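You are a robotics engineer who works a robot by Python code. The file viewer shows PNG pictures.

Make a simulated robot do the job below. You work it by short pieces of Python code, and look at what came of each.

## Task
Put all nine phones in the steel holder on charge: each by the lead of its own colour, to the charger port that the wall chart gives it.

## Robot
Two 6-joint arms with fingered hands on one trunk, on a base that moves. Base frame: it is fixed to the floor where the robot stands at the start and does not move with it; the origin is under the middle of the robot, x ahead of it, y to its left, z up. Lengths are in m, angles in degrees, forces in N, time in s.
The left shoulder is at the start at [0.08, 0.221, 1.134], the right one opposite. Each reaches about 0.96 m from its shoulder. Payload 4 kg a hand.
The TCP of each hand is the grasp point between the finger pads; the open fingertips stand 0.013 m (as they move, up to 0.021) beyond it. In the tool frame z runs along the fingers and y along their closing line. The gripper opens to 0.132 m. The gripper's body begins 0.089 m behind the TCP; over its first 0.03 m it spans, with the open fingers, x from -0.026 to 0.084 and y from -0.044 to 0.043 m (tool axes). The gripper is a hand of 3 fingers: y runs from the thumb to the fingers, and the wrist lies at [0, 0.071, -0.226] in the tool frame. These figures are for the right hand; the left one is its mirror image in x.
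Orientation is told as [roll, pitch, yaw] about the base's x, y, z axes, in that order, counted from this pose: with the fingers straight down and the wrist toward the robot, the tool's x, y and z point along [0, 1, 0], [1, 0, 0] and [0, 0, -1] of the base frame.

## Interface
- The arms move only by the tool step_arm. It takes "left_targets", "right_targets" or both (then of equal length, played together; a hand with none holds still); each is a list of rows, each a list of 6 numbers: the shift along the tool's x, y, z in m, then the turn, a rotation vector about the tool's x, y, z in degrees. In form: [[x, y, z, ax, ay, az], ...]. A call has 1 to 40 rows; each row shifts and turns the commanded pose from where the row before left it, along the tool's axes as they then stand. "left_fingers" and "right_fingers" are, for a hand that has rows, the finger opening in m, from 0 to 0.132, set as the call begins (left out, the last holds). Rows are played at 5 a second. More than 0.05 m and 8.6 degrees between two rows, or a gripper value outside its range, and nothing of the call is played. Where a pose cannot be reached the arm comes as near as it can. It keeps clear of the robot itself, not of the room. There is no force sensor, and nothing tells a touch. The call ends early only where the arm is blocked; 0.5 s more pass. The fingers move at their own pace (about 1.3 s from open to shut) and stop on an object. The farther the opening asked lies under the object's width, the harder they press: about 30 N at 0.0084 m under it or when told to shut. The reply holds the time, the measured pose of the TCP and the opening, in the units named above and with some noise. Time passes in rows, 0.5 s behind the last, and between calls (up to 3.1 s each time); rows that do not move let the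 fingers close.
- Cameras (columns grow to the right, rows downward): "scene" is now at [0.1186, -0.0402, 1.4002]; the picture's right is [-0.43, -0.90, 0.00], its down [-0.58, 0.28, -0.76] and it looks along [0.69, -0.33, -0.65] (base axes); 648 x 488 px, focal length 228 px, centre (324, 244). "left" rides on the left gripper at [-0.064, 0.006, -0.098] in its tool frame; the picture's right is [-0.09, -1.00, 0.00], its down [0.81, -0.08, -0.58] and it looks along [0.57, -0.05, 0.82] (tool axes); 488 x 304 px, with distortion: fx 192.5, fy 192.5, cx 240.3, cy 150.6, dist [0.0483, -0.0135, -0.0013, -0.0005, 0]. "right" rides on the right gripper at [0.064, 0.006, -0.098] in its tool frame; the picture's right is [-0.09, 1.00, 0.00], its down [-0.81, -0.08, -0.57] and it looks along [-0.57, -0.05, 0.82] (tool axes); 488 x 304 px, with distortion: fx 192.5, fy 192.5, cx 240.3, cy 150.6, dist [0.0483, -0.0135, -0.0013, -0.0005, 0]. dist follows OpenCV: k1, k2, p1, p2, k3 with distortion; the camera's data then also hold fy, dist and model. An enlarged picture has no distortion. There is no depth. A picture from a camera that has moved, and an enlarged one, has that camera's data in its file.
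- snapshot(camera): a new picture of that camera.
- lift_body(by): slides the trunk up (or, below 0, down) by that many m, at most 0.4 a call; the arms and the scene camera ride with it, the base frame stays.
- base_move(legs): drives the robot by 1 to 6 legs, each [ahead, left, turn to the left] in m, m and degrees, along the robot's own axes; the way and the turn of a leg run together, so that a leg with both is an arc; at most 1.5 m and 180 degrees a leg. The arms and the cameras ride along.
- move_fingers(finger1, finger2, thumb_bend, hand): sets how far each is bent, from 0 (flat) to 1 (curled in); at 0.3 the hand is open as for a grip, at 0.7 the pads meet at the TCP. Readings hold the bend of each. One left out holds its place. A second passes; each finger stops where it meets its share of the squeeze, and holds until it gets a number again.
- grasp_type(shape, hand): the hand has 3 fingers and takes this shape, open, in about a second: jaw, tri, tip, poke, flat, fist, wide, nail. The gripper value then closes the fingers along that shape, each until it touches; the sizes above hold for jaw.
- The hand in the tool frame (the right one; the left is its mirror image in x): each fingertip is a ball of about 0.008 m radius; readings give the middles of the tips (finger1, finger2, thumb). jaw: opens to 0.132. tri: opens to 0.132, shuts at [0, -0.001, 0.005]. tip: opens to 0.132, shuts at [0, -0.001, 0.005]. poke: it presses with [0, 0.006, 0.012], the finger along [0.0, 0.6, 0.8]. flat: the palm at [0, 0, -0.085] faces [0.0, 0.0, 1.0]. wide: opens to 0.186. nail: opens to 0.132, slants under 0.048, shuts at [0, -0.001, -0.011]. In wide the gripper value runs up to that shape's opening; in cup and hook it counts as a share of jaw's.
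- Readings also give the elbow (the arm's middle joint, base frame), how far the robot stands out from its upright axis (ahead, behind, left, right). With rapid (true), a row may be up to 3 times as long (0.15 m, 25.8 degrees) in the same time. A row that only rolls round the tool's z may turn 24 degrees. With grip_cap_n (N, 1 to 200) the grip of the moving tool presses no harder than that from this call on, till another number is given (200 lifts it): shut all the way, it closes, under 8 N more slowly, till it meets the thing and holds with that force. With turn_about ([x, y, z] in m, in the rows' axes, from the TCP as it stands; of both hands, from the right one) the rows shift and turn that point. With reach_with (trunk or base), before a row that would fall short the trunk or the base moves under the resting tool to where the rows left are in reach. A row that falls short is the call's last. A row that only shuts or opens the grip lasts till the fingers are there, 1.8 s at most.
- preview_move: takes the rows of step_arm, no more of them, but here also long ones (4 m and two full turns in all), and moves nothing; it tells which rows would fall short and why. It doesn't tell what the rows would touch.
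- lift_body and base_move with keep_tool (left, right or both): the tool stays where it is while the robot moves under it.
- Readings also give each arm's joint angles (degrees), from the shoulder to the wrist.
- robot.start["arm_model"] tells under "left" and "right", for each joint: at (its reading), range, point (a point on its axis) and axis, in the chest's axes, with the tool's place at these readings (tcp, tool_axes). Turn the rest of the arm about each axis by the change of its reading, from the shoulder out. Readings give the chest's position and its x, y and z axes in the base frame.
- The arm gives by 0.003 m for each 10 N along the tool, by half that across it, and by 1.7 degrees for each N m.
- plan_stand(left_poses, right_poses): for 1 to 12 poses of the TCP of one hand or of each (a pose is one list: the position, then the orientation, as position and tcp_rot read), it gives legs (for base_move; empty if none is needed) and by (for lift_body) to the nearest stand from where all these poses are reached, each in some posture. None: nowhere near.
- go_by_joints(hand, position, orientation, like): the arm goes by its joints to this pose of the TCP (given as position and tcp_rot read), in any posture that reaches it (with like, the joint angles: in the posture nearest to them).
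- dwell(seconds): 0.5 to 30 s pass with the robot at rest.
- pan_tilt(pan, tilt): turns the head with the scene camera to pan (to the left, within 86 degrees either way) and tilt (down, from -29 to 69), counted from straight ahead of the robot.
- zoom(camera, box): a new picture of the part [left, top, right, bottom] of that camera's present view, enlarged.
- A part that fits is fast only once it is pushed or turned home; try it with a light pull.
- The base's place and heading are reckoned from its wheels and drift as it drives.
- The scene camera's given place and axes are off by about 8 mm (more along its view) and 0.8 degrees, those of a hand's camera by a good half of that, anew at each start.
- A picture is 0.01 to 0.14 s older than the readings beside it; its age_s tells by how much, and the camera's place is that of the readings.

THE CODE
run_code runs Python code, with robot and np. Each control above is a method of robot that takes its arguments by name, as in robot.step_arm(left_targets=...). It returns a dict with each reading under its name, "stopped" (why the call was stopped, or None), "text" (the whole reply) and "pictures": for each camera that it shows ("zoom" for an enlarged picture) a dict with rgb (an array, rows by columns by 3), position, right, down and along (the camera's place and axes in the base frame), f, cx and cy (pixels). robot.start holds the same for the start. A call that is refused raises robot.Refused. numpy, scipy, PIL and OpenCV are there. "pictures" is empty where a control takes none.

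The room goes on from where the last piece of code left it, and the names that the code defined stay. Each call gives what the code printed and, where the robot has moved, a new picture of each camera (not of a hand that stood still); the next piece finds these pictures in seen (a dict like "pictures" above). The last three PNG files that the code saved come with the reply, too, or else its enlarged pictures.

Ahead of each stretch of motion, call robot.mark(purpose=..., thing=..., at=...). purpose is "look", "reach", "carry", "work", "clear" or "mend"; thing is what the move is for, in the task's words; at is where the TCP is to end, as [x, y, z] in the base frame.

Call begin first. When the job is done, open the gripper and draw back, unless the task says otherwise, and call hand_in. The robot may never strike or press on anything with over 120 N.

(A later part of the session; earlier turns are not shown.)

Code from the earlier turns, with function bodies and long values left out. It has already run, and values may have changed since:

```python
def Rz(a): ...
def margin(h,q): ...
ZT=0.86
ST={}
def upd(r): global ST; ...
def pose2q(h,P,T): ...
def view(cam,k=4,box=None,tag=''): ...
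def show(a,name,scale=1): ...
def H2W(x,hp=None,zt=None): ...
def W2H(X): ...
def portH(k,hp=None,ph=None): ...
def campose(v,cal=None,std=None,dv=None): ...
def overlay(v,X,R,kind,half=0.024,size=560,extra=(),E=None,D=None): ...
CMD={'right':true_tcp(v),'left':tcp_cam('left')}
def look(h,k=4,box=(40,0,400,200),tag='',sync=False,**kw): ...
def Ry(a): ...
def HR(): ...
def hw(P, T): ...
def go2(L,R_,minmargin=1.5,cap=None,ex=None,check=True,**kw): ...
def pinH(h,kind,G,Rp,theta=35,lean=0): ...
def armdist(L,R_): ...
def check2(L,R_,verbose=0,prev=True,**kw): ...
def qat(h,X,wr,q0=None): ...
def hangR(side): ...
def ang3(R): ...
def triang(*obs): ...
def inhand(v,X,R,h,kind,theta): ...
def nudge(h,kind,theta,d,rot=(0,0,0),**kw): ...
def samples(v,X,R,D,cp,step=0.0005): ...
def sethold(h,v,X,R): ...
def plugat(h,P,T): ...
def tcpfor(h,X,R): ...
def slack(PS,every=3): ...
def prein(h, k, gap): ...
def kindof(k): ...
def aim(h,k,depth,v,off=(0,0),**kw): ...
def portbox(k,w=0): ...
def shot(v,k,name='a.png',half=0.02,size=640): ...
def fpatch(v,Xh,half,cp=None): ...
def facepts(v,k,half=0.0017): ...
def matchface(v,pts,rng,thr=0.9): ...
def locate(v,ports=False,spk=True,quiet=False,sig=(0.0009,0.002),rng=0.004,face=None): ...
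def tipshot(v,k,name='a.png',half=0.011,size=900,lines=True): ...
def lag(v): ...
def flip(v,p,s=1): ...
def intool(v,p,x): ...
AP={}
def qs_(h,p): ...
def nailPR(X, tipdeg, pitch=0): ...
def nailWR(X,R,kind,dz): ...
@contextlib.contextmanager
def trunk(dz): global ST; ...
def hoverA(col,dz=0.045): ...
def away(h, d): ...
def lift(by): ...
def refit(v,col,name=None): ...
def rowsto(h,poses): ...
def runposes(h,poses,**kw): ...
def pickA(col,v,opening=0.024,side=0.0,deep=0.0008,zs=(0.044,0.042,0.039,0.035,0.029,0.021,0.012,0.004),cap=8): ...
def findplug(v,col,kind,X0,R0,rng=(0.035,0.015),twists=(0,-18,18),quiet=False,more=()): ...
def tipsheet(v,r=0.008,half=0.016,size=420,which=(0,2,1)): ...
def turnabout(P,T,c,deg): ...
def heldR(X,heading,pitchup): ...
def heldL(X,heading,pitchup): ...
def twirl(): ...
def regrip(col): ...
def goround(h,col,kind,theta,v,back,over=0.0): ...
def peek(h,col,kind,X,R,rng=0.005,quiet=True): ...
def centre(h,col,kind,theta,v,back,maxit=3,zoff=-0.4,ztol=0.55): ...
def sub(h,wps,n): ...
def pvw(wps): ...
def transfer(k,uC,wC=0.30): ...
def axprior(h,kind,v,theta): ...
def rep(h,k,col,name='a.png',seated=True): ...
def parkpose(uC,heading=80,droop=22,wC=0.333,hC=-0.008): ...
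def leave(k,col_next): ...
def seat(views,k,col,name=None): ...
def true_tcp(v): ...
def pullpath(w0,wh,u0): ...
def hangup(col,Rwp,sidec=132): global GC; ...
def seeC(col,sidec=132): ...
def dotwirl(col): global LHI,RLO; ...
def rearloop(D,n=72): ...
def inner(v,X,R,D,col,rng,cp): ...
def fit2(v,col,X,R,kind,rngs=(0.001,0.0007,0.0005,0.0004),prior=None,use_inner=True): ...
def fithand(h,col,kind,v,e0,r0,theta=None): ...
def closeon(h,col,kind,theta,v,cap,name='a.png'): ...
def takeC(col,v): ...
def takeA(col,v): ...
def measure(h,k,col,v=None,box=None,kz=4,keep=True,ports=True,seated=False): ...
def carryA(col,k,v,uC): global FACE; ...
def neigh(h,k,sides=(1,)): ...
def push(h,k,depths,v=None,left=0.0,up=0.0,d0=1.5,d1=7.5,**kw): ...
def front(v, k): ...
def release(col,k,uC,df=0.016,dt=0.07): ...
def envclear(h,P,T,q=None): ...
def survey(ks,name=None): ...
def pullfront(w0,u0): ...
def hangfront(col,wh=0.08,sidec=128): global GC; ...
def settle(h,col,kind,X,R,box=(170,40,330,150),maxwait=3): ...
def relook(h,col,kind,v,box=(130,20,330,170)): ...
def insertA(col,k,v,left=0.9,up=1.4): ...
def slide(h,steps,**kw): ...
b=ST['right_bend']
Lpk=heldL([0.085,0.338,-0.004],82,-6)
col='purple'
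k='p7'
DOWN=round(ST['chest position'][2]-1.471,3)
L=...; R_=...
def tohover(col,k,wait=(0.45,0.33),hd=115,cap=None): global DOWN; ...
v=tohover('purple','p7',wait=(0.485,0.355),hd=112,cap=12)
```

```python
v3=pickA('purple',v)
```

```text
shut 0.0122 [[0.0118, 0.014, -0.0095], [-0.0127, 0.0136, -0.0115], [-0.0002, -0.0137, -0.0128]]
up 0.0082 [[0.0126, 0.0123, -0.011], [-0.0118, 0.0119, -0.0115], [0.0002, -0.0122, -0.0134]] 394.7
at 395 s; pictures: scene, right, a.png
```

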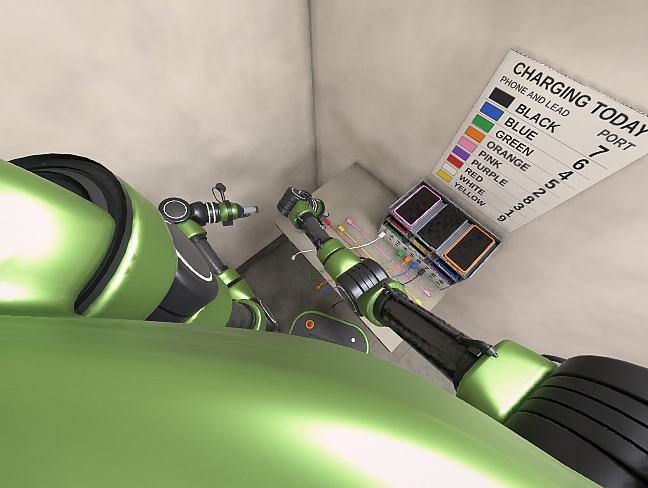

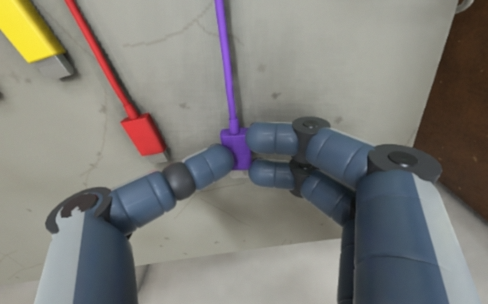

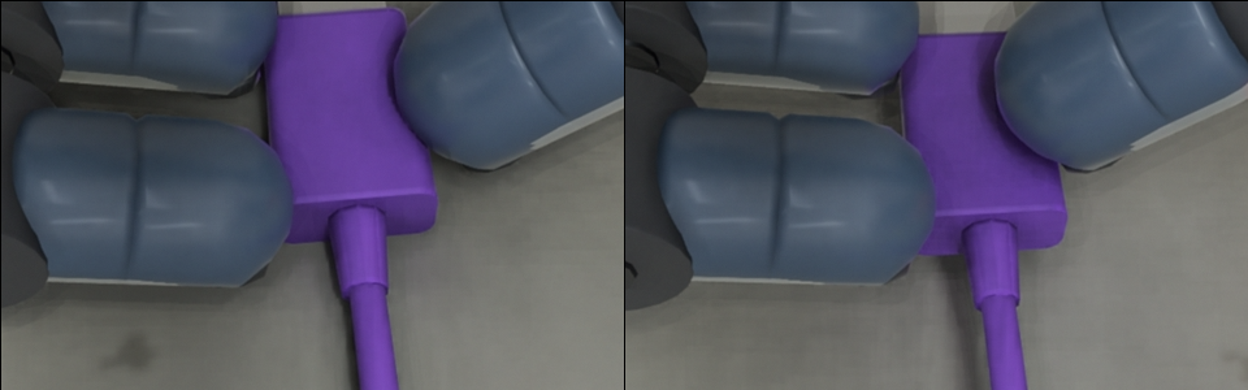

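```python
Rwp=pullfront(0.155,0.341);Rwp[0]=hw(*nailPR([0.43,0.166,0.035],-5,8))
check2(None,Rwp,v=0.026,w=6,mode='hyb',g=(0,0,-0.007),verbose=4)
```

```text
Traceback (most recent call last):
  File "code179", line 2, in <module>
    check2(None,Rwp,v=0.026,w=6,mode='hyb',g=(0,0,-0.007),verbose=4)
    ~~~~~~^^^^^^^^^^^^^^^^^^^^^^^^^^^^^^^^^^^^^^^^^^^^^^^^^^^^^^^^^^
  File "code67", line 24, in check2
    p=plan2(L,R_,**kw);n=len(next(iter(p.values()))[0]);PS={h:rows2poses(h,p[h][0]) if h in p else [CMD[h]]*n for h in('left','right')}
  File "code59", line 5, in plan2
    if w: out[h]=[w,d,len(plan(h,w,start=CMD[h],**kw)[0])]
                          ~~~~^^^^^^^^^^^^^^^^^^^^^^^
  File "code61", line 14, in plan
    if any(q is None for q in Q): raise RuntimeError('unreachable waypoint %s'%[q is None for q in Q])
                                  ^^^^^^^^^^^^^^^^^^^^^^^^^^^^^^^^^^^^^^^^^^^^^^^^^^^^^^^^^^^^^^^^^^^^
RuntimeError: unreachable waypoint [False, True, False, False, False]
at 395 s; pictures: none, as the robot has not moved
```

```python
for u,h_ in[(0.39,0.025),(0.41,0.03),(0.41,0.045),(0.43,0.05),(0.43,0.07),(0.45,0.09),(0.47,0.11),(0.50,0.13)]:
    o=[]
    for pit in(8,16,24,32,40):
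        q=pose2q('right',*hw(*nailPR([u,0.166,h_],-4,pit)))
        o.append(None if q is None else (round(margin('right',q)),int(q[3])))
    print(u,h_,o)
```

```text
0.39 0.025 [(16, 40), (27, 52), (35, 59), (40, 64), (42, 67)]
0.41 0.03 [(4, 29), (20, 45), (29, 54), (35, 59), (38, 63)]
0.41 0.045 [(11, 36), (25, 49), (33, 57), (38, 63), (41, 66)]
0.43 0.05 [(-8, 17), (17, 41), (27, 51), (33, 58), (37, 61)]
0.43 0.07 [(6, 31), (22, 47), (31, 56), (37, 62), (41, 66)]
0.45 0.09 [(-7, 18), (18, 42), (28, 53), (35, 60), (39, 64)]
0.47 0.11 [None, (11, 36), (24, 49), (32, 57), (37, 62)]
0.5 0.13 [None, None, (13, 38), (24, 49), (31, 55)]
at 395 s; pictures: none, as the robot has not moved
```

```python
Rwp=pullfront(0.152,0.341);Rwp[0]=hw(*nailPR([0.42,0.167,0.042],-5,16));Rwp[1]=hw(*nailPR([0.50,0.155,0.12],356,37))
PS=check2(None,Rwp,v=0.026,w=6,mode='hyb',g=(0,0,-0.007))
assert min(armdist(a,b) for a,b in zip(PS['left'],PS['right']))>0.035
go2(None,Rwp,v=0.026,w=6,mode='hyb',g=(0,0,-0.007));print(ST['right_gripper_width'])
vs=view('scene',4,(270,170,450,330),'all');show(vs['rgb'],'a.png',1.1)
```

```text
right 19 rows margin 16 jump 7 {'wall': (292, 9), 'holder': (205, 0), 'table': (24, 0), 'desk': (363, 0), 'body': (209, 18)} end q [-58.  20.  91. -77. -66. -27.]
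  arms apart mm 70 at row 1 end 118
   ['every row is in reach']
right 19 rows; margin 16 reading-cmd [ 1.8 -1.5 -1.9] [ 0.17 -0.1  -0.17] chest 1.471 t 399.1
0.008
at 399 s; pictures: scene, right, a.png
```

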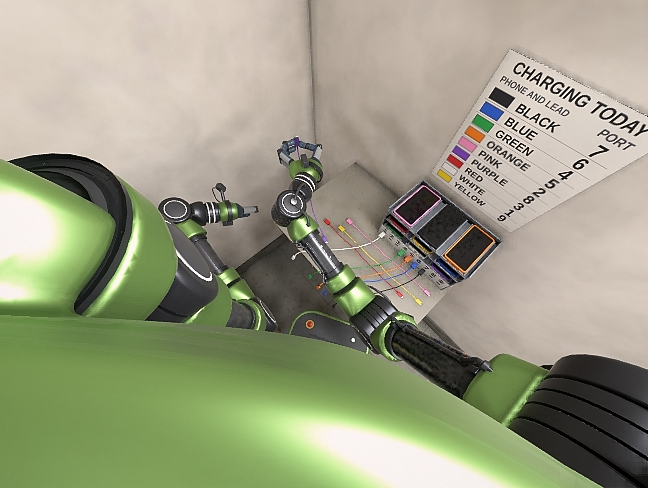

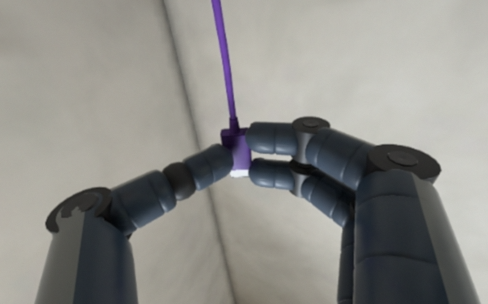

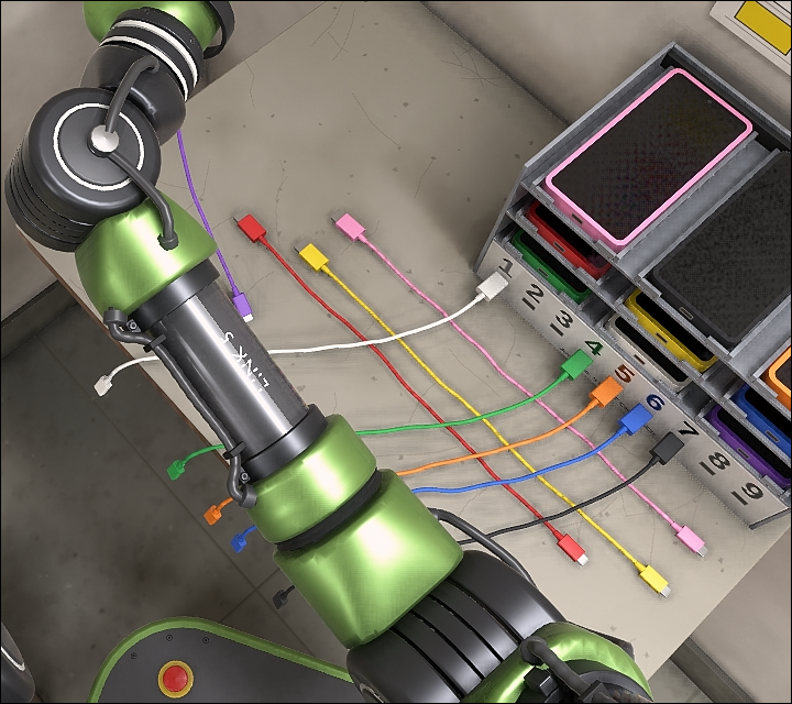

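```python
hangfront('purple');v=seeC('purple',128)
```

```text
lift 0.109 got 0.1068 chest 1.5778 stopped None t 401.2
  left 16 rows margin 6 jump 7 {'wall': (278, 15), 'holder': (208, 15), 'table': (51, 15), 'desk': (248, 10), 'body': (69, 8)} end q [  5.  -6.  74.  98. -32.  28.]
  right 16 rows margin 13 jump 7 {'wall': (262, 8), 'holder': (306, 0), 'table': (315, 0), 'desk': (456, 2), 'body': (211, 0)} end q [ -58.   41.   56.  -90. -102.   -7.]
  arms apart mm 105 at row 4 end 112
left 16 rows; margin 6 reading-cmd [ 0.3 -1.1 -3.5] [-0.42  0.   -0.05] chest 1.5767 t 406.3
right 16 rows; margin 13 reading-cmd [-0.1 -0.3 -0.7] [ 0.24  0.2  -0.17] chest 1.5767 t 406.3
0.0079 [0.435 0.076 0.06 ]
locate L pre purple C 12 [] 0 med 0.04 dv [1.93 0.04 0.54] [0.01 0.24 0.12] sd [0.2  0.18 0.2 ]
   true-cmd mm [-0.73 -2.51 -2.51] [-0.6   0.14 -0.09]
   purple C score 0.56 [0.435  0.0846 0.0482] {'fw': array([ 0.014,  0.042, -0.999]), 'side': 118.9} {'n': 113, 'tot': 113, 'inl': 113, 'med': 0.014} others [(0.99, 118.9), (0.99, 118.9)]
[array([  9.3,  -7.8, -27.5]), array([ 9. , -2. , -2.4])]
at 407 s; pictures: scene, right, left, a.png
```

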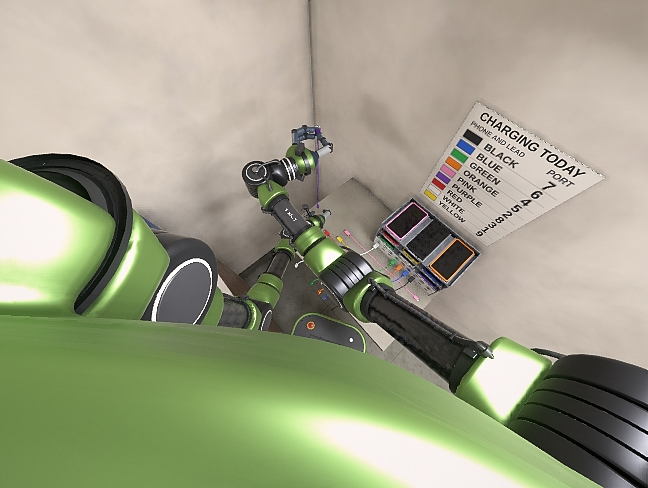

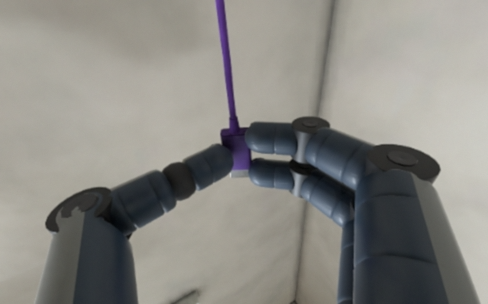

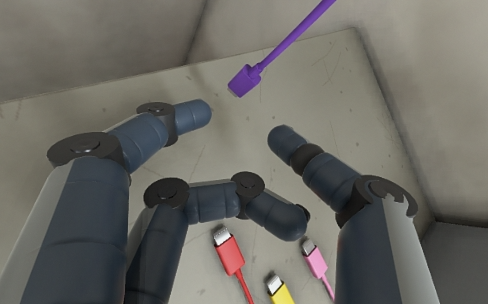

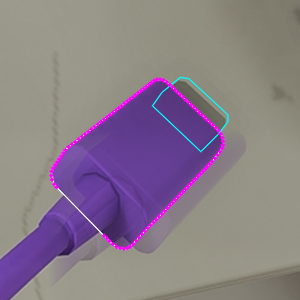

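```python
v=relook('left','purple','C',v,box=(160,30,330,140))
v=takeC('purple',v)
```

```text
purple C score 0.64 [0.435  0.0844 0.0482] {'fw': array([ 0.014,  0.045, -0.999]), 'side': 119.0} {'n': 113, 'tot': 113, 'inl': 113, 'med': 0.013} others []
   purple C score 0.55 [0.4338 0.0811 0.0487] {'fw': array([ 0.022,  0.018, -1.   ]), 'side': 118.0} {'n': 90, 'tot': 90, 'inl': 90, 'med': 0.022} others []
   off [ 0.73  3.66 -1.32] [0.8 1.7 0.6]
   off [ 2.13  0.38 -0.81] [0.7 1.8 0.6]
closed [0.69, 1.0, 0.69] 0.0096 t 410.4
   in hand [array([13.8, -0.7,  0.2]), array([ 2.1,  1.9, -0.6])] balls [[-16.1, -10.2, -0.1], [-15.4, 14.3, -1.0]] {'n': 27, 'tot': 28, 'inl': 27, 'inner': 12, 'bias': 0.07}
at 410 s; pictures: scene, left, a.png
```

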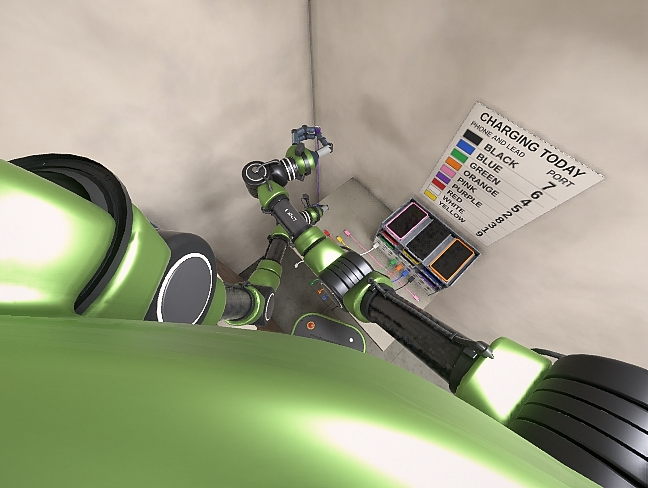

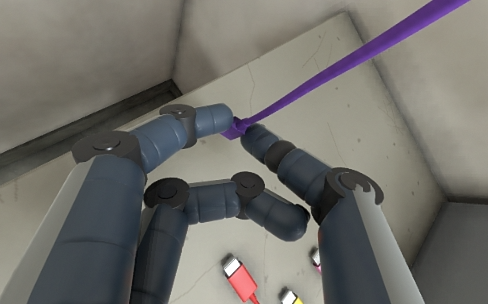

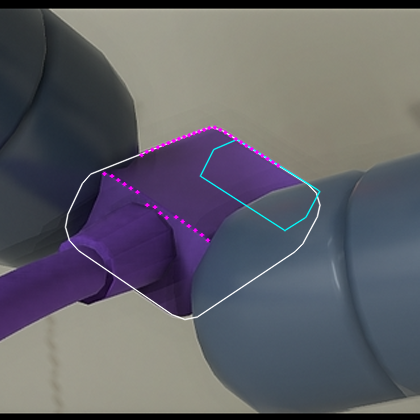

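```python
dotwirl('purple')
GA=np.array([0.399,0.185,0.066]);v=regrip('purple')
v=relook('right','purple','A',v)
print([a.round(1) for a in inhand(v,*v['plug'],'right','A',35)]);show(overlay(v,*v['plug'],'A',size=300,half=0.022,E=v['E']),'a.png',1)
```

```text
left 28 rows margin 17 jump 8 {'wall': (271, 0), 'holder': (227, 0), 'table': (59, 0), 'desk': (262, 2), 'body': (92, 20)} end q [-25.  -9. 118. -87. -93.  16.]
  right 28 rows margin 14 jump 10 {'wall': (244, 13), 'holder': (74, 17), 'table': (59, 27), 'desk': (333, 27), 'body': (138, 17)} end q [-45.  14.  53.  86. -28.  12.]
  arms apart mm 78 at row 27 end 78
  span [0.346 0.346 0.341]
left 28 rows; margin 17 reading-cmd [ 0.  -1.   3.6] [ 0.34 -0.27  0.45] chest 1.5764 t 417.2
right 28 rows; margin 14 reading-cmd [2.1 0.6 4.2] [0.14 0.03 0.03] chest 1.5764 t 417.2
0.0092 0.0078
[0.62, 0.94, 0.6] 421.4 [-49.   9.  55. 123. -23.   2.]
locate R pre purple A 5 [] 0 med 0.08 dv [-0.17 -0.1  -0.52] [ 0.03  0.03 -0.07] sd [0.42 0.38 0.42]
   true-cmd mm [ 0.69 -0.59  2.25] [-0.11 -0.09 -0.24]
   purple A score 0.64 [0.4046 0.186  0.0563] {'fw': array([ 0.052,  0.007, -0.999]), 'side': 153.5} {'n': 149, 'tot': 149, 'inl': 149, 'med': 0.013} others [(0.99, 153.5), (0.99, 153.5)]
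   purple A score 0.67 [0.4046 0.186  0.0563] {'fw': array([ 0.053,  0.007, -0.999]), 'side': 153.5} {'n': 149, 'tot': 149, 'inl': 149, 'med': 0.016} others []
[array([ 12. ,  -3.8, -39.6]), array([-1.8,  2.3, -1.8])]
at 421 s; pictures: scene, right, left, a.png
```

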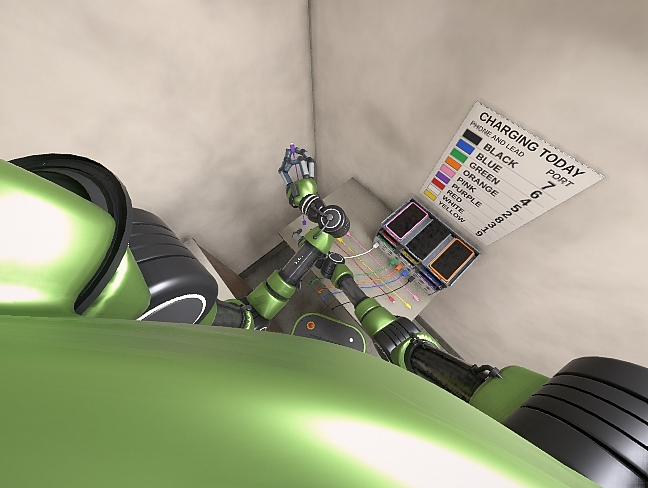

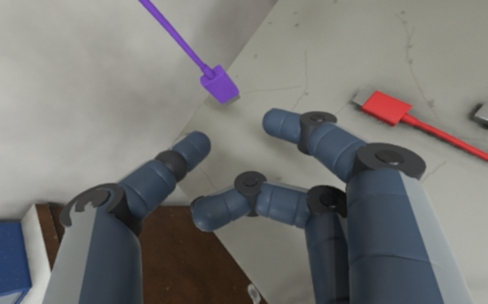

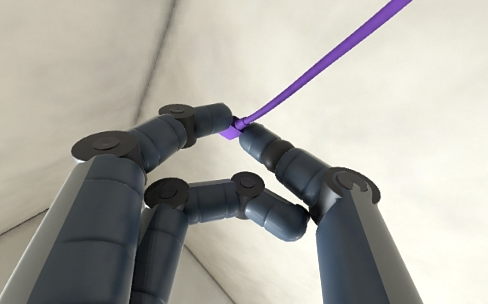

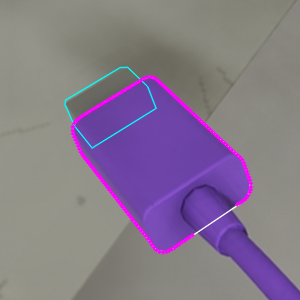

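```python
vP=takeA('purple',v)
L,R_=transfer('p8',0.09);check2(L,R_,v=0.033,w=6.5,mode='hyb',prev=False)
c,Rc=plugat('left',*L[-1]);print(np.linalg.norm(c-Rc[:,0]*0.028-H2W(portH('p8')+[0,0.032,0])))
```

```text
purple A score 0.62 [0.4044 0.1852 0.0571] {'fw': array([ 0.051,  0.008, -0.999]), 'side': 153.1} {'n': 126, 'tot': 126, 'inl': 126, 'med': 0.024} others []
   off [-0.41  1.66  0.23] [ 0.5 -0.   0.2]
closed [0.64, 1.0, 0.71] 0.012 t 424.8
   in hand [array([17.4,  3.5,  1. ]), array([-3.6, -1. ,  0.7])] balls [[-16.0, 12.7, -0.0], [-17.2, -15.0, -0.8]] {'n': 66, 'tot': 72, 'inl': 60, 'inner': 31, 'bias': 0.07}
  left 26 rows margin 13 jump 7 {'wall': (346, 0), 'holder': (174, 25), 'table': (80, 25), 'desk': (276, 24), 'body': (64, 8)} end q [-35. -10. 100.  32. -92. 123.]
  right 26 rows margin 21 jump 8 {'wall': (224, 25), 'holder': (29, 25), 'table': (29, 25), 'desk': (312, 0), 'body': (53, 25)} end q [-13. -18.  96. -31. -93.  -7.]
  arms apart mm 69 at row 12 end 80
0.30874516860890366
at 425 s; pictures: scene, right, a.png
```

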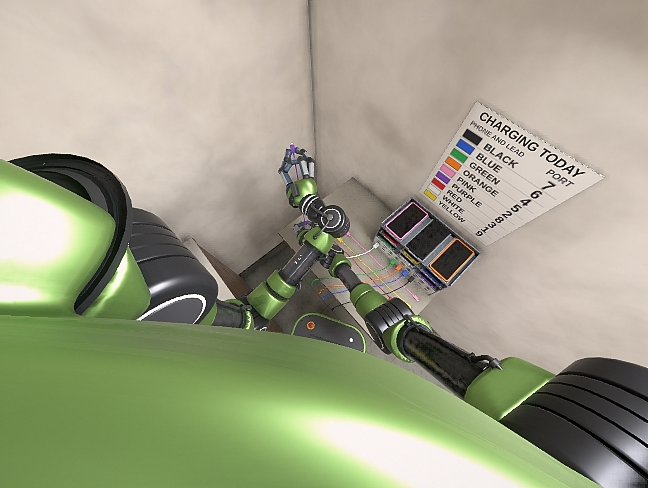

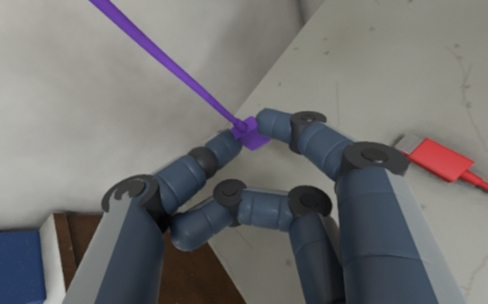

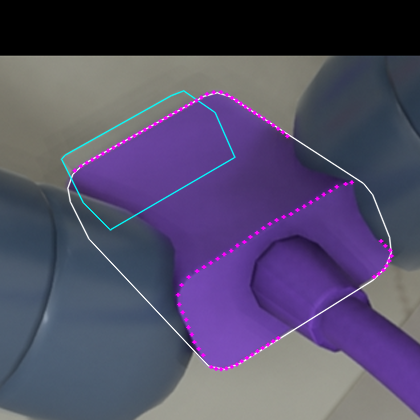

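```python
v=carryA('purple','p8',vP,0.09)
X,R=v['plug'];show(np.hstack([overlay(v,X,R,'A',half=0.02,size=480,E=v['E'],extra=[portbox('p8')]),tipshot(v,'p8',size=480,lines=False)]),'a.png',1)
```

```text
left 26 rows margin 13 jump 7 {'wall': (346, 0), 'holder': (174, 25), 'table': (80, 25), 'desk': (276, 24), 'body': (64, 8)} end q [-35. -10. 100.  32. -92. 123.]
  right 26 rows margin 21 jump 8 {'wall': (224, 25), 'holder': (29, 25), 'table': (29, 25), 'desk': (312, 0), 'body': (53, 25)} end q [-13. -18.  96. -31. -93.  -7.]
  arms apart mm 69 at row 12 end 80
  span at home 0.309
left 26 rows; margin 13 reading-cmd [ 2.3 -0.2  2.8] [ 0.19 -0.36  0.1 ] chest 1.5768 t 431.4
right 26 rows; margin 21 reading-cmd [-2.   0.3 -3.6] [-0.22 -0.1   0.32] chest 1.5768 t 431.4
0.0092 0.0119
   tip in/left/up [-16.89  -3.67  -1.83] ang [ 0.2 -0.7 -1.1] | slip [ 0.3 -0.5 -0.3] [ 0.2 -0.5 -1.2] lag [1.21 3.04 1.73] n 51 64 19 loc sd [0.32 0.29 0.19]
at 431 s; pictures: scene, right, left, a.png
```

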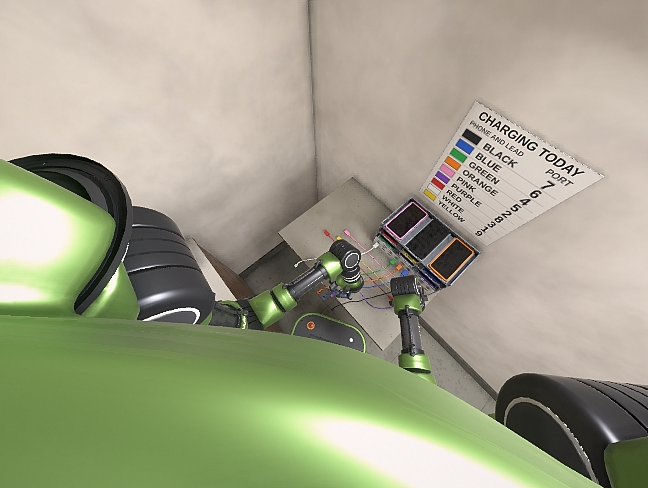

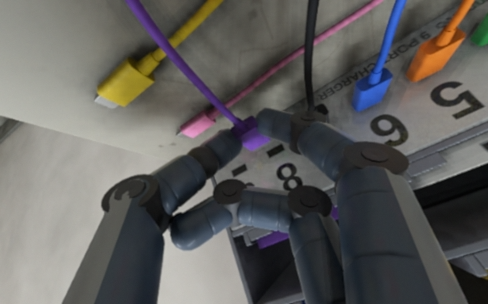

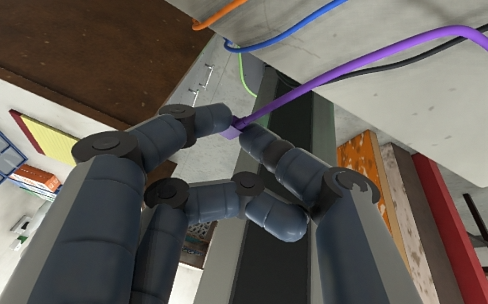

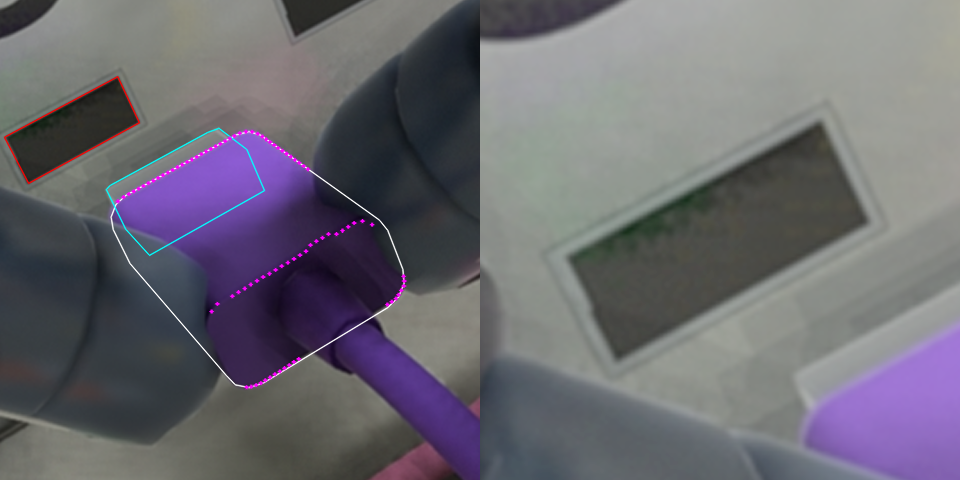

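```python
v=insertA('purple','p8',v)
```

```text
tip in/left/up [-2.54  0.84  0.46] ang [ 0.1  0.4 -0.3] | slip [-0.2  0.   0.1] [-0.1  0.1 -0.1] lag [-0.17 -0.87 -0.49] n 59 68 16 loc sd [0.14 0.2  0.07]
   tip in/left/up [3.98 0.   0.03] ang [0.6 1.1 0.9] | slip [-0.4 -0.6 -0.8] [1.1 0.9 0.6] lag [5.05 0.43 0.27] n 52 56 19 loc sd [0.13 0.2  0.07]
   balls [[-16.7, 12.6, 0.9], [-16.7, -14.1, 0.3]] t 434.1
   front 1.91
slide [ 5.5  0.3 -0.4] 
   tip in/left/up [8.62 0.1  0.14] ang [ 2.2 -0.7  1.3] | slip [-0.9 -0.5  0.7] [ 1.6 -1.9  0.4] lag [5.04 0.22 0.75] n 54 55 23 loc sd [0.12 0.2  0.07]
   balls [[-16.5, 12.1, 0.2], [-16.6, -14.0, 0.2]] t 435.5
   front 3.83
slide [2.  0.5 0.2] 
   tip in/left/up [8.64 0.13 0.18] ang [ 2.3 -0.4  1. ] | slip [-0.7 -0.1  0.1] [ 0.1  0.3 -0.3] lag [6.34 0.51 0.98] n 66 67 23 loc sd [0.12 0.19 0.07]
   balls [[-15.9, 12.1, -0.0], [-15.9, -14.0, 0.0]] t 436.3
   front 3.94
slide [-7.6 -1.2 -0.9] 
   tip in/left/up [ 8.91 -0.01  0.15] ang [ 2.5 -0.8 -0.1] | slip [ 0.7 -0.3  0.1] [ 0.  -0.1 -1.1] lag [-0.79 -1.01  0.36] n 55 56 23 loc sd [0.12 0.2  0.06]
   balls [[-16.9, 12.1, -0.1], [-16.3, -14.0, -0.0]] t 437.4
   front after pull 3.96
at 437 s; pictures: scene, right, a.png
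```

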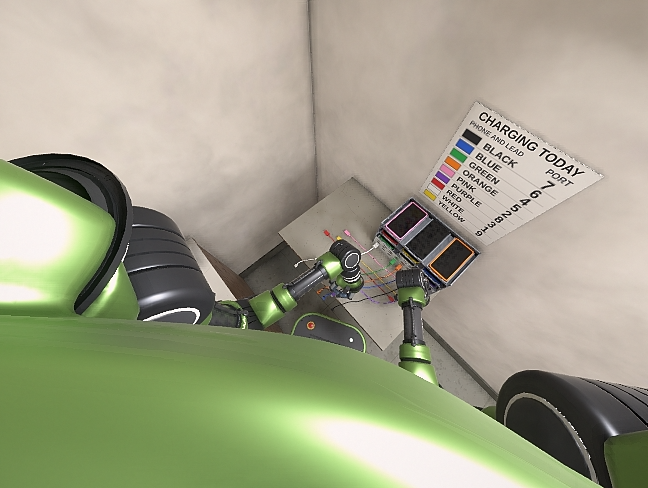

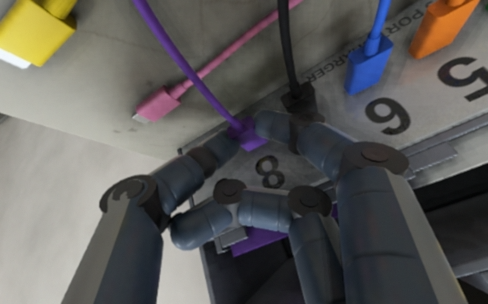

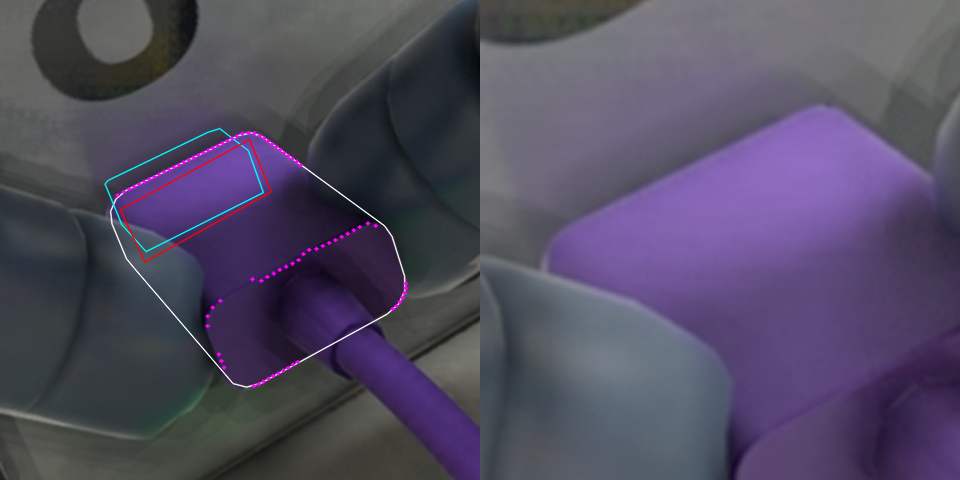

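```python
release('purple','p8',0.038)
print(W2H(AP['yellow'][0]),ang3(AP['yellow'][1]))
vs=view('scene',4,(270,200,450,340),'all');show(vs['rgb'],'a.png',1.1)
```

```text
[0.66, 1.0, 0.71] [0.65, 1.0, 0.63] [[0.0116, 0.0168, 0.0047], [0.0, -0.0204, 0.0035]]
  left 7 rows margin 27 jump 8 {'wall': (378, 0), 'holder': (183, 0), 'table': (15, 6), 'desk': (254, 6), 'body': (77, 1)} end q [-48. -20.  94.  36. -58. 116.]
  right 7 rows margin 19 jump 2 {'wall': (199, 0), 'holder': (4, 0), 'table': (32, 0), 'desk': (508, 0), 'body': (49, 4)} end q [-10. -18. 101. -32. -96. -13.]
  arms apart mm 102 at row 0 end 142
left 7 rows; margin 27 reading-cmd [2.8 1.3 2.5] [ 0.39 -0.09  0.08] chest 1.5779 t 440.7
right 7 rows; margin 19 reading-cmd [ 2.1 -1.4 -0.3] [-0.    0.32  0.28] chest 1.5779 t 440.7
[0.2777 0.1013 0.0041] {'fw': array([1.  , 0.01, 0.  ]), 'side': 0.0}
at 444 s; pictures: scene, right, left, a.png
```

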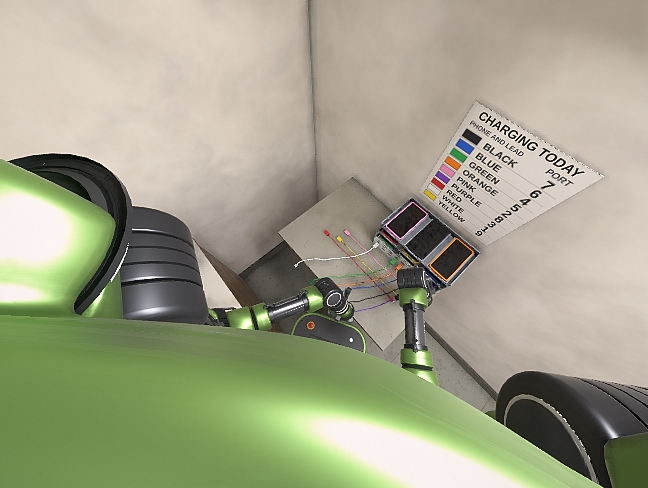

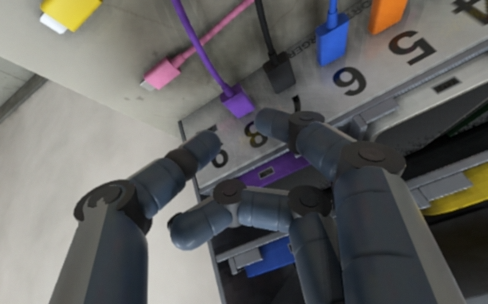

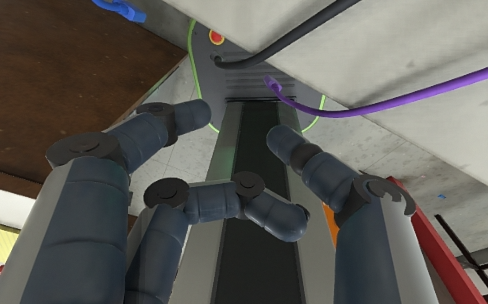

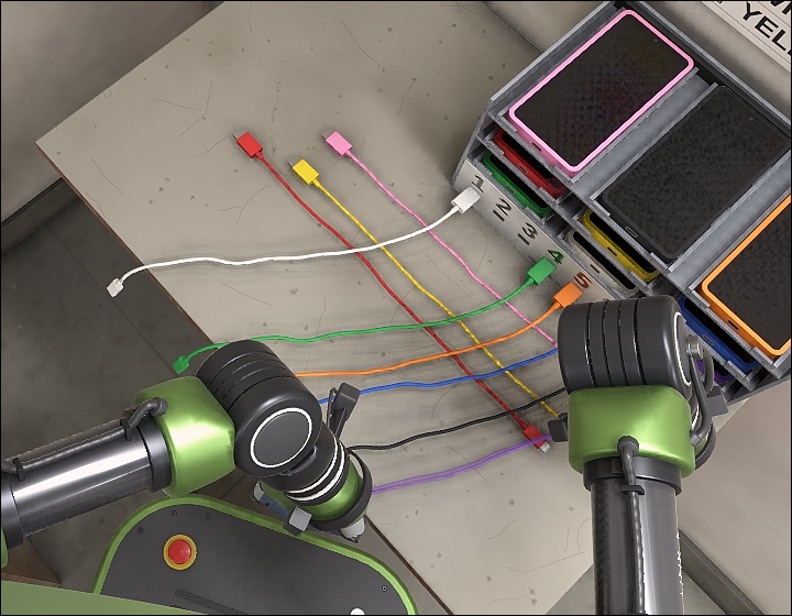

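```python
v=tohover('yellow','p8')
survey([('p7','black'),('p8','purple')],'a.png')
```

```text
left 22 rows margin 12 jump 7 {'wall': (386, 9), 'holder': (197, 7), 'table': (18, 0), 'desk': (257, 0), 'body': (39, 10)} end q [  51.  -14.  124.   66. -103.   71.]
  right 22 rows margin 19 jump 7 {'wall': (214, 0), 'holder': (19, 0), 'table': (66, 0), 'desk': (451, 8), 'body': (52, 0)} end q [ -43.   21.   75.  -38.  -83. -107.]
  arms apart mm 69 at row 5 end 147
left 22 rows; margin 12 reading-cmd [ 1.2 -0.6  2.2] [ 0.2  -0.31  0.12] chest 1.5769 t 450.0
right 22 rows; margin 19 reading-cmd [ 3.6 -0.7 -2.7] [0.13 0.29 0.08] chest 1.5769 t 450.0
lift -0.107 got -0.1049 chest 1.472 stopped None t 452.9
locate R over yellow A 7 [] 0 med 0.04 dv [-1.07 -0.26  1.59] [ 0.04  0.05 -0.05] sd [0.32 0.26 0.19]
   true-cmd mm [ 2.58 -0.04 -2.51] [ 0.    0.31 -0.03]
yellow [0.2652 0.1025 0.0041] 1.3 {'n': 155, 'tot': 155, 'inl': 153, 'med': 0.018}
  seat p7 black gap/left/up [-0.88 -0.02  0.15] [ 3.6 -8.4  0.6] {'n': 165, 'tot': 165, 'inl': 130, 'med': 0.072}
  seat p8 purple gap/left/up [-0.36 -0.34  0.  ] [-7.7  1.4 -0.6] {'n': 166, 'tot': 166, 'inl': 110, 'med': 0.101}
at 453 s; pictures: scene, right, left, a.png
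```

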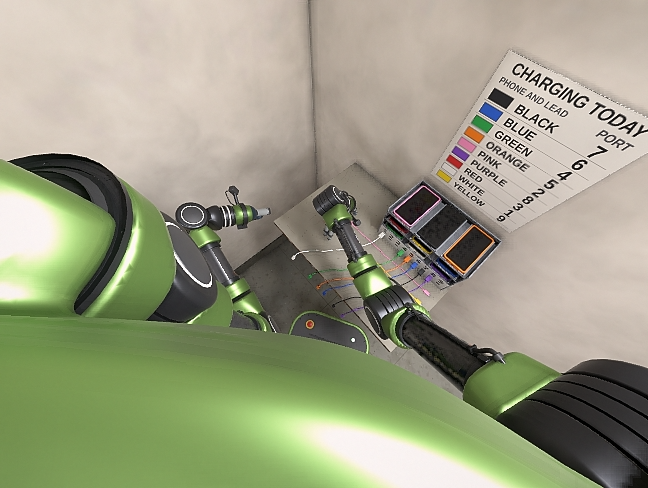

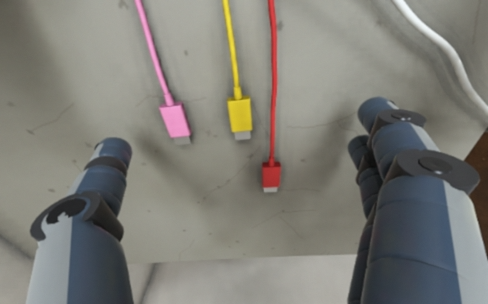

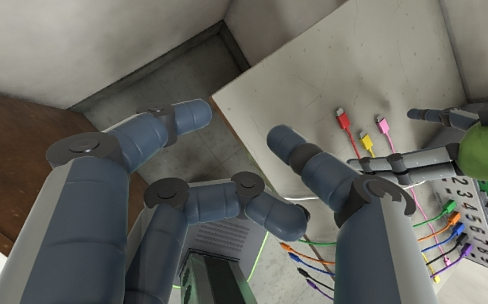

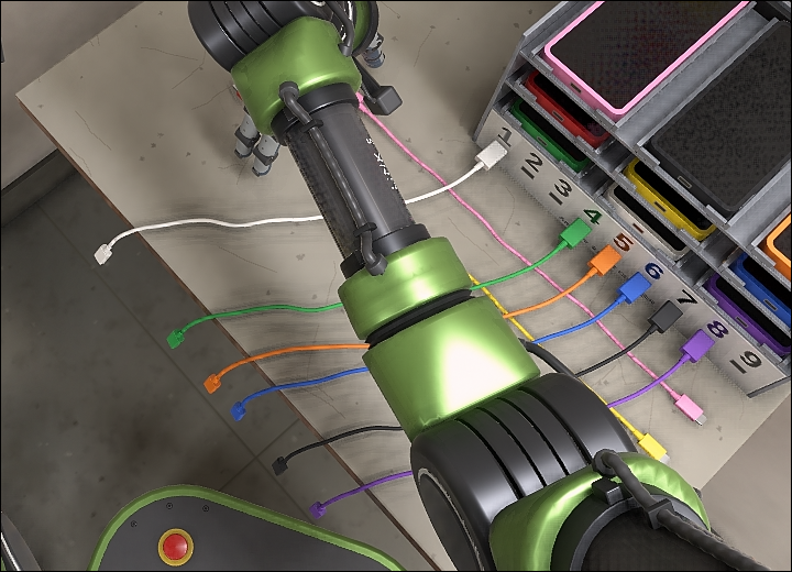

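```python
def backp(v,uv,z):
    o,Rc=campose(v);d=np.c_[(uv-[v['cx'],v['cy']])/v['f'],np.ones(len(uv))]@Rc.T
    return o+d*((z-o[2])/d[:,2])[:,None]
im=v['rgb'].astype(int);m=(im[...,0]>150)&(im[...,1]<70)&(im[...,2]<70)
yy,xx=np.nonzero(m);Pw=backp(v,np.c_[xx,yy].astype(float),ZT+0.002)
X,R=AP['yellow'];Q=(Pw-(X-R[:,0]*0.012))@R*1000
for a in range(-30,40,10):
    s=(Q[:,0]>a-3)&(Q[:,0]<a+3)
    if s.sum(): print(a,np.percentile(Q[s,1],[2,50,98]).round(1))
print((W2H(AP['pink'][0])-W2H(X)).round(4))
```

```text
-30 [23.8 25.2 26.6]
-20 [24.1 25.4 26.7]
-10 [23.6 25.  26.4]
0 [22.9 24.2 25.5]
10 [22.7 23.9 25. ]
20 [22.5 23.7 24.9]
30 [22.2 23.4 24.4]
[ 0.0004 -0.0479  0.    ]
at 453 s; pictures: none, as the robot has not moved
```

```python
v3=pickA('yellow',v,opening=0.0195,side=-0.0005)
```

```text
shut 0.0116 [[0.0123, 0.0139, -0.0106], [-0.0121, 0.0145, -0.0114], [0.0003, -0.0138, -0.0115]]
up 0.0089 [[0.0119, 0.0117, -0.0111], [-0.0123, 0.0122, -0.0109], [-0.0006, -0.0116, -0.0128]] 459.8
at 460 s; pictures: scene, right, a.png
```

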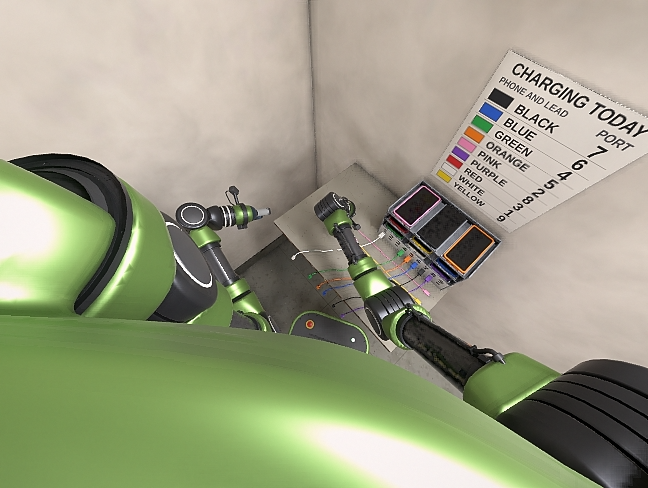

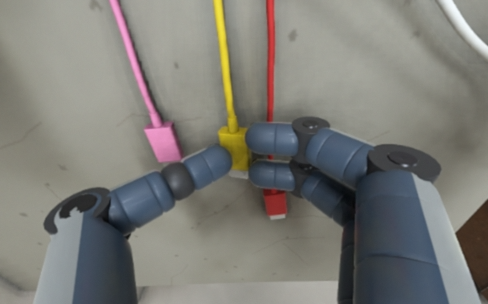

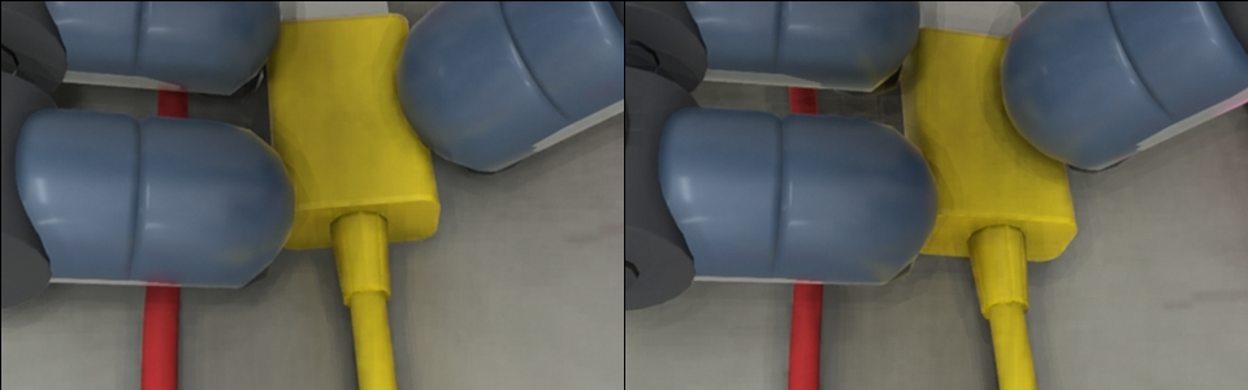

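```python
Rwp=pullpath(0.10,0.08,0.265)
PS=check2(None,Rwp,v=0.03,w=6,mode='hyb',g=(0,0,-0.007))
```

```text
right 24 rows margin 14 jump 7 {'wall': (236, 3), 'holder': (92, 0), 'table': (25, 0), 'desk': (393, 20), 'body': (247, 0)} end q [ -58.   40.   56.  -90. -101.   -7.]
  arms apart mm 41 at row 23 end 41
   ['every row is in reach']
at 460 s; pictures: scene
```

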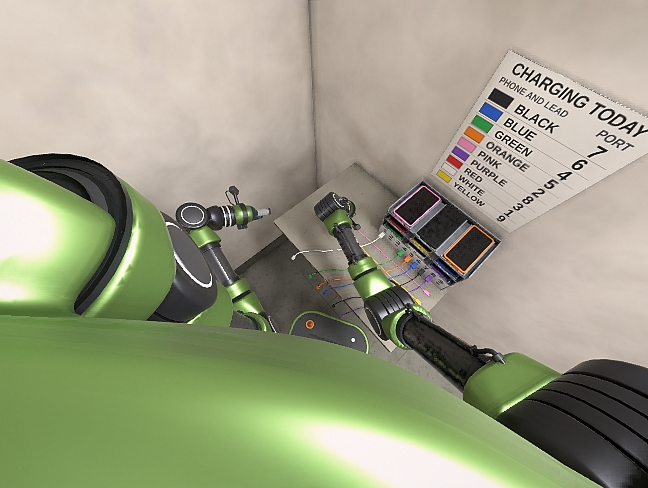

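```python
Rwp=pullfront(0.10,0.265)
PS=check2(None,Rwp,v=0.026,w=6,mode='hyb',g=(0,0,-0.007))
assert min(armdist(a,b) for a,b in zip(PS['left'],PS['right']))>0.045
go2(None,Rwp,v=0.026,w=6,mode='hyb',g=(0,0,-0.007));print(ST['right_gripper_width'])
vs=view('scene',4,(270,170,450,330),'all');show(vs['rgb'],'a.png',1.1)
```

```text
right 22 rows margin 6 jump 11 {'wall': (235, 6), 'holder': (93, 0), 'table': (23, 0), 'desk': (396, 21), 'body': (226, 21)} end q [-52.  21.  90. -74. -61. -28.]
  arms apart mm 104 at row 6 end 129
   ['every row is in reach']
right 22 rows; margin 6 reading-cmd [ 0.4  0.1 -0.7] [-0.02  0.36  0.33] chest 1.4724 t 464.7
0.0086
at 465 s; pictures: scene, right, a.png
```

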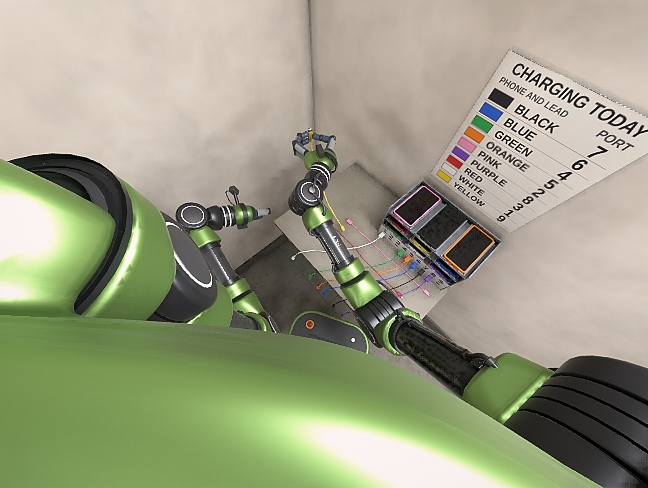

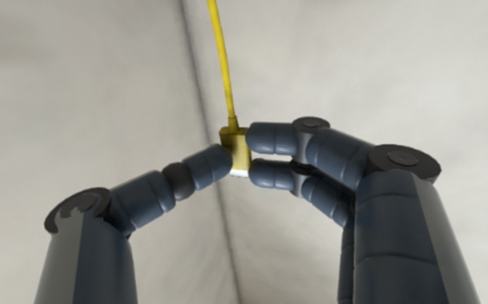

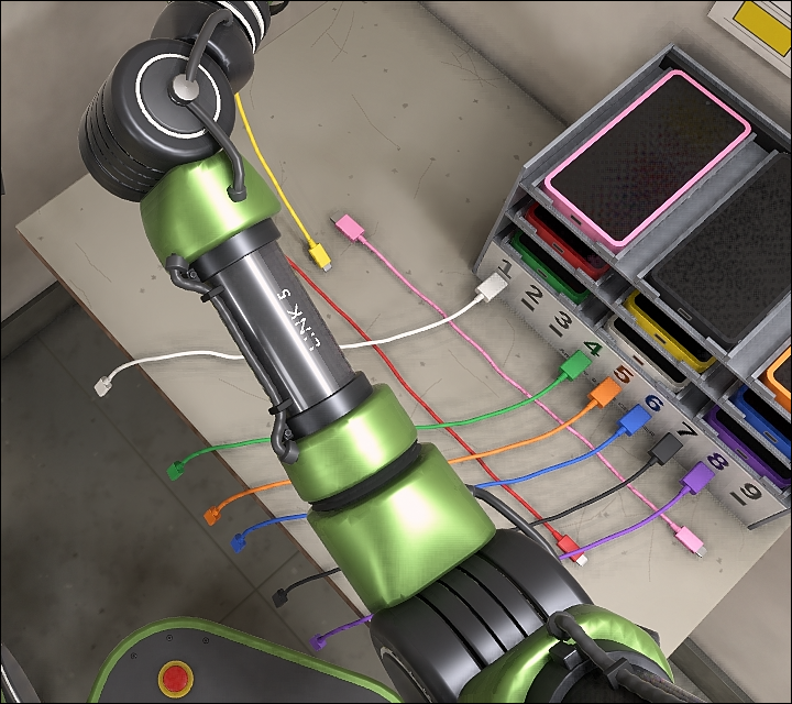

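```python
hangfront('yellow');v=seeC('yellow',128)
v=relook('left','yellow','C',v,box=(160,30,330,140))
```

```text
lift 0.108 got 0.106 chest 1.5784 stopped None t 466.7
  left 15 rows margin 14 jump 7 {'wall': (278, 14), 'holder': (207, 14), 'table': (51, 14), 'desk': (251, 10), 'body': (57, 7)} end q [  5.  -6.  74.  98. -32.  28.]
  right 15 rows margin 13 jump 7 {'wall': (254, 0), 'holder': (293, 0), 'table': (316, 0), 'desk': (463, 3), 'body': (226, 0)} end q [ -58.   41.   56.  -90. -102.   -8.]
  arms apart mm 94 at row 4 end 112
left 15 rows; margin 14 reading-cmd [4.  0.3 0.7] [ 0.22 -0.15  0.14] chest 1.5784 t 471.5
right 15 rows; margin 13 reading-cmd [1.7 2.1 1.5] [ 0.01 -0.32  0.23] chest 1.5784 t 471.5
0.0085 [0.434 0.076 0.06 ]
locate L pre yellow C 7 [] 0 med 0.03 dv [ 1.62 -0.52 -0.01] [0.07 0.2  0.13] sd [0.26 0.3  0.23]
   true-cmd mm [ 2.55 -1.61  1.91] [ 0.11 -0.    0.03]
   yellow C score 0.73 [0.4378 0.0831 0.0487] {'fw': array([ 0.032,  0.022, -0.999]), 'side': 130.6} {'n': 110, 'tot': 110, 'inl': 110, 'med': 0.009} others [(0.99, 130.6), (0.99, 130.6)]
[array([ 13.1,  -6.4, -29.7]), array([-2.5,  0.3, -2.1])]
   yellow C score 0.75 [0.4379 0.0829 0.0486] {'fw': array([ 0.032,  0.025, -0.999]), 'side': 130.7} {'n': 110, 'tot': 110, 'inl': 110, 'med': 0.008} others []
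at 472 s; pictures: scene, right, left, a.png
```

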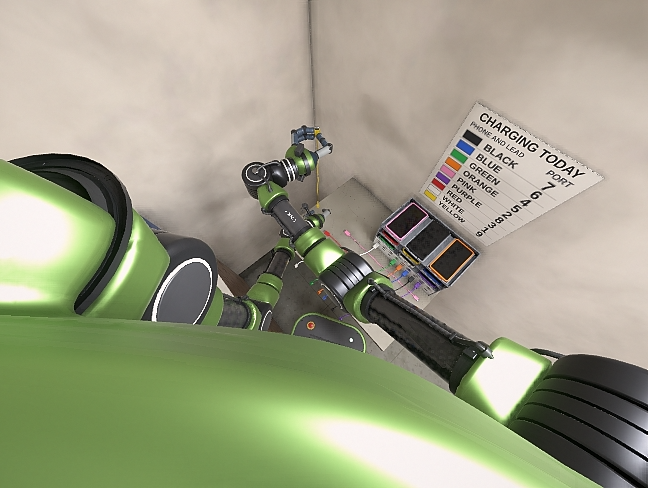

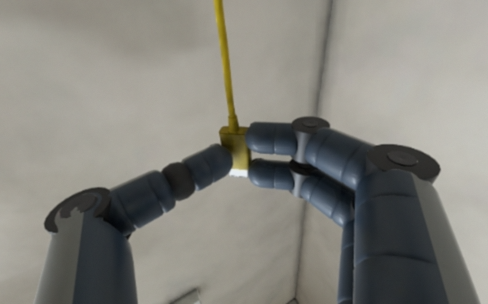

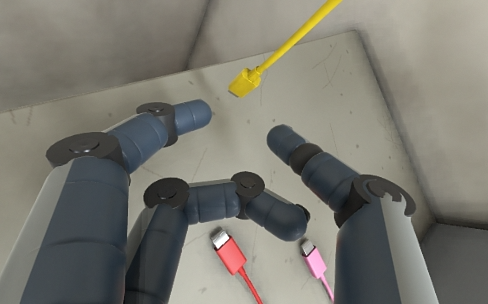

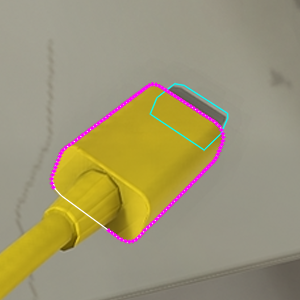

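```python
v=takeC('yellow',v)
```

```text
yellow C score 0.68 [0.4371 0.0823 0.0488] {'fw': array([ 0.035,  0.019, -0.999]), 'side': 130.4} {'n': 92, 'tot': 92, 'inl': 91, 'med': 0.022} others []
   off [-0.63  1.48 -0.8 ] [0.  0.2 0.2]
closed [0.68, 1.0, 0.72] 0.0092 t 474.3
   in hand [array([11.8, -1.4, -0.4]), array([ 5.6,  0.8, -1.6])] balls [[-12.4, -10.9, 2.7], [-12.8, 12.8, -1.3]] {'n': 32, 'tot': 32, 'inl': 30, 'inner': 24, 'bias': -0.0}
at 474 s; pictures: scene, left, a.png
```

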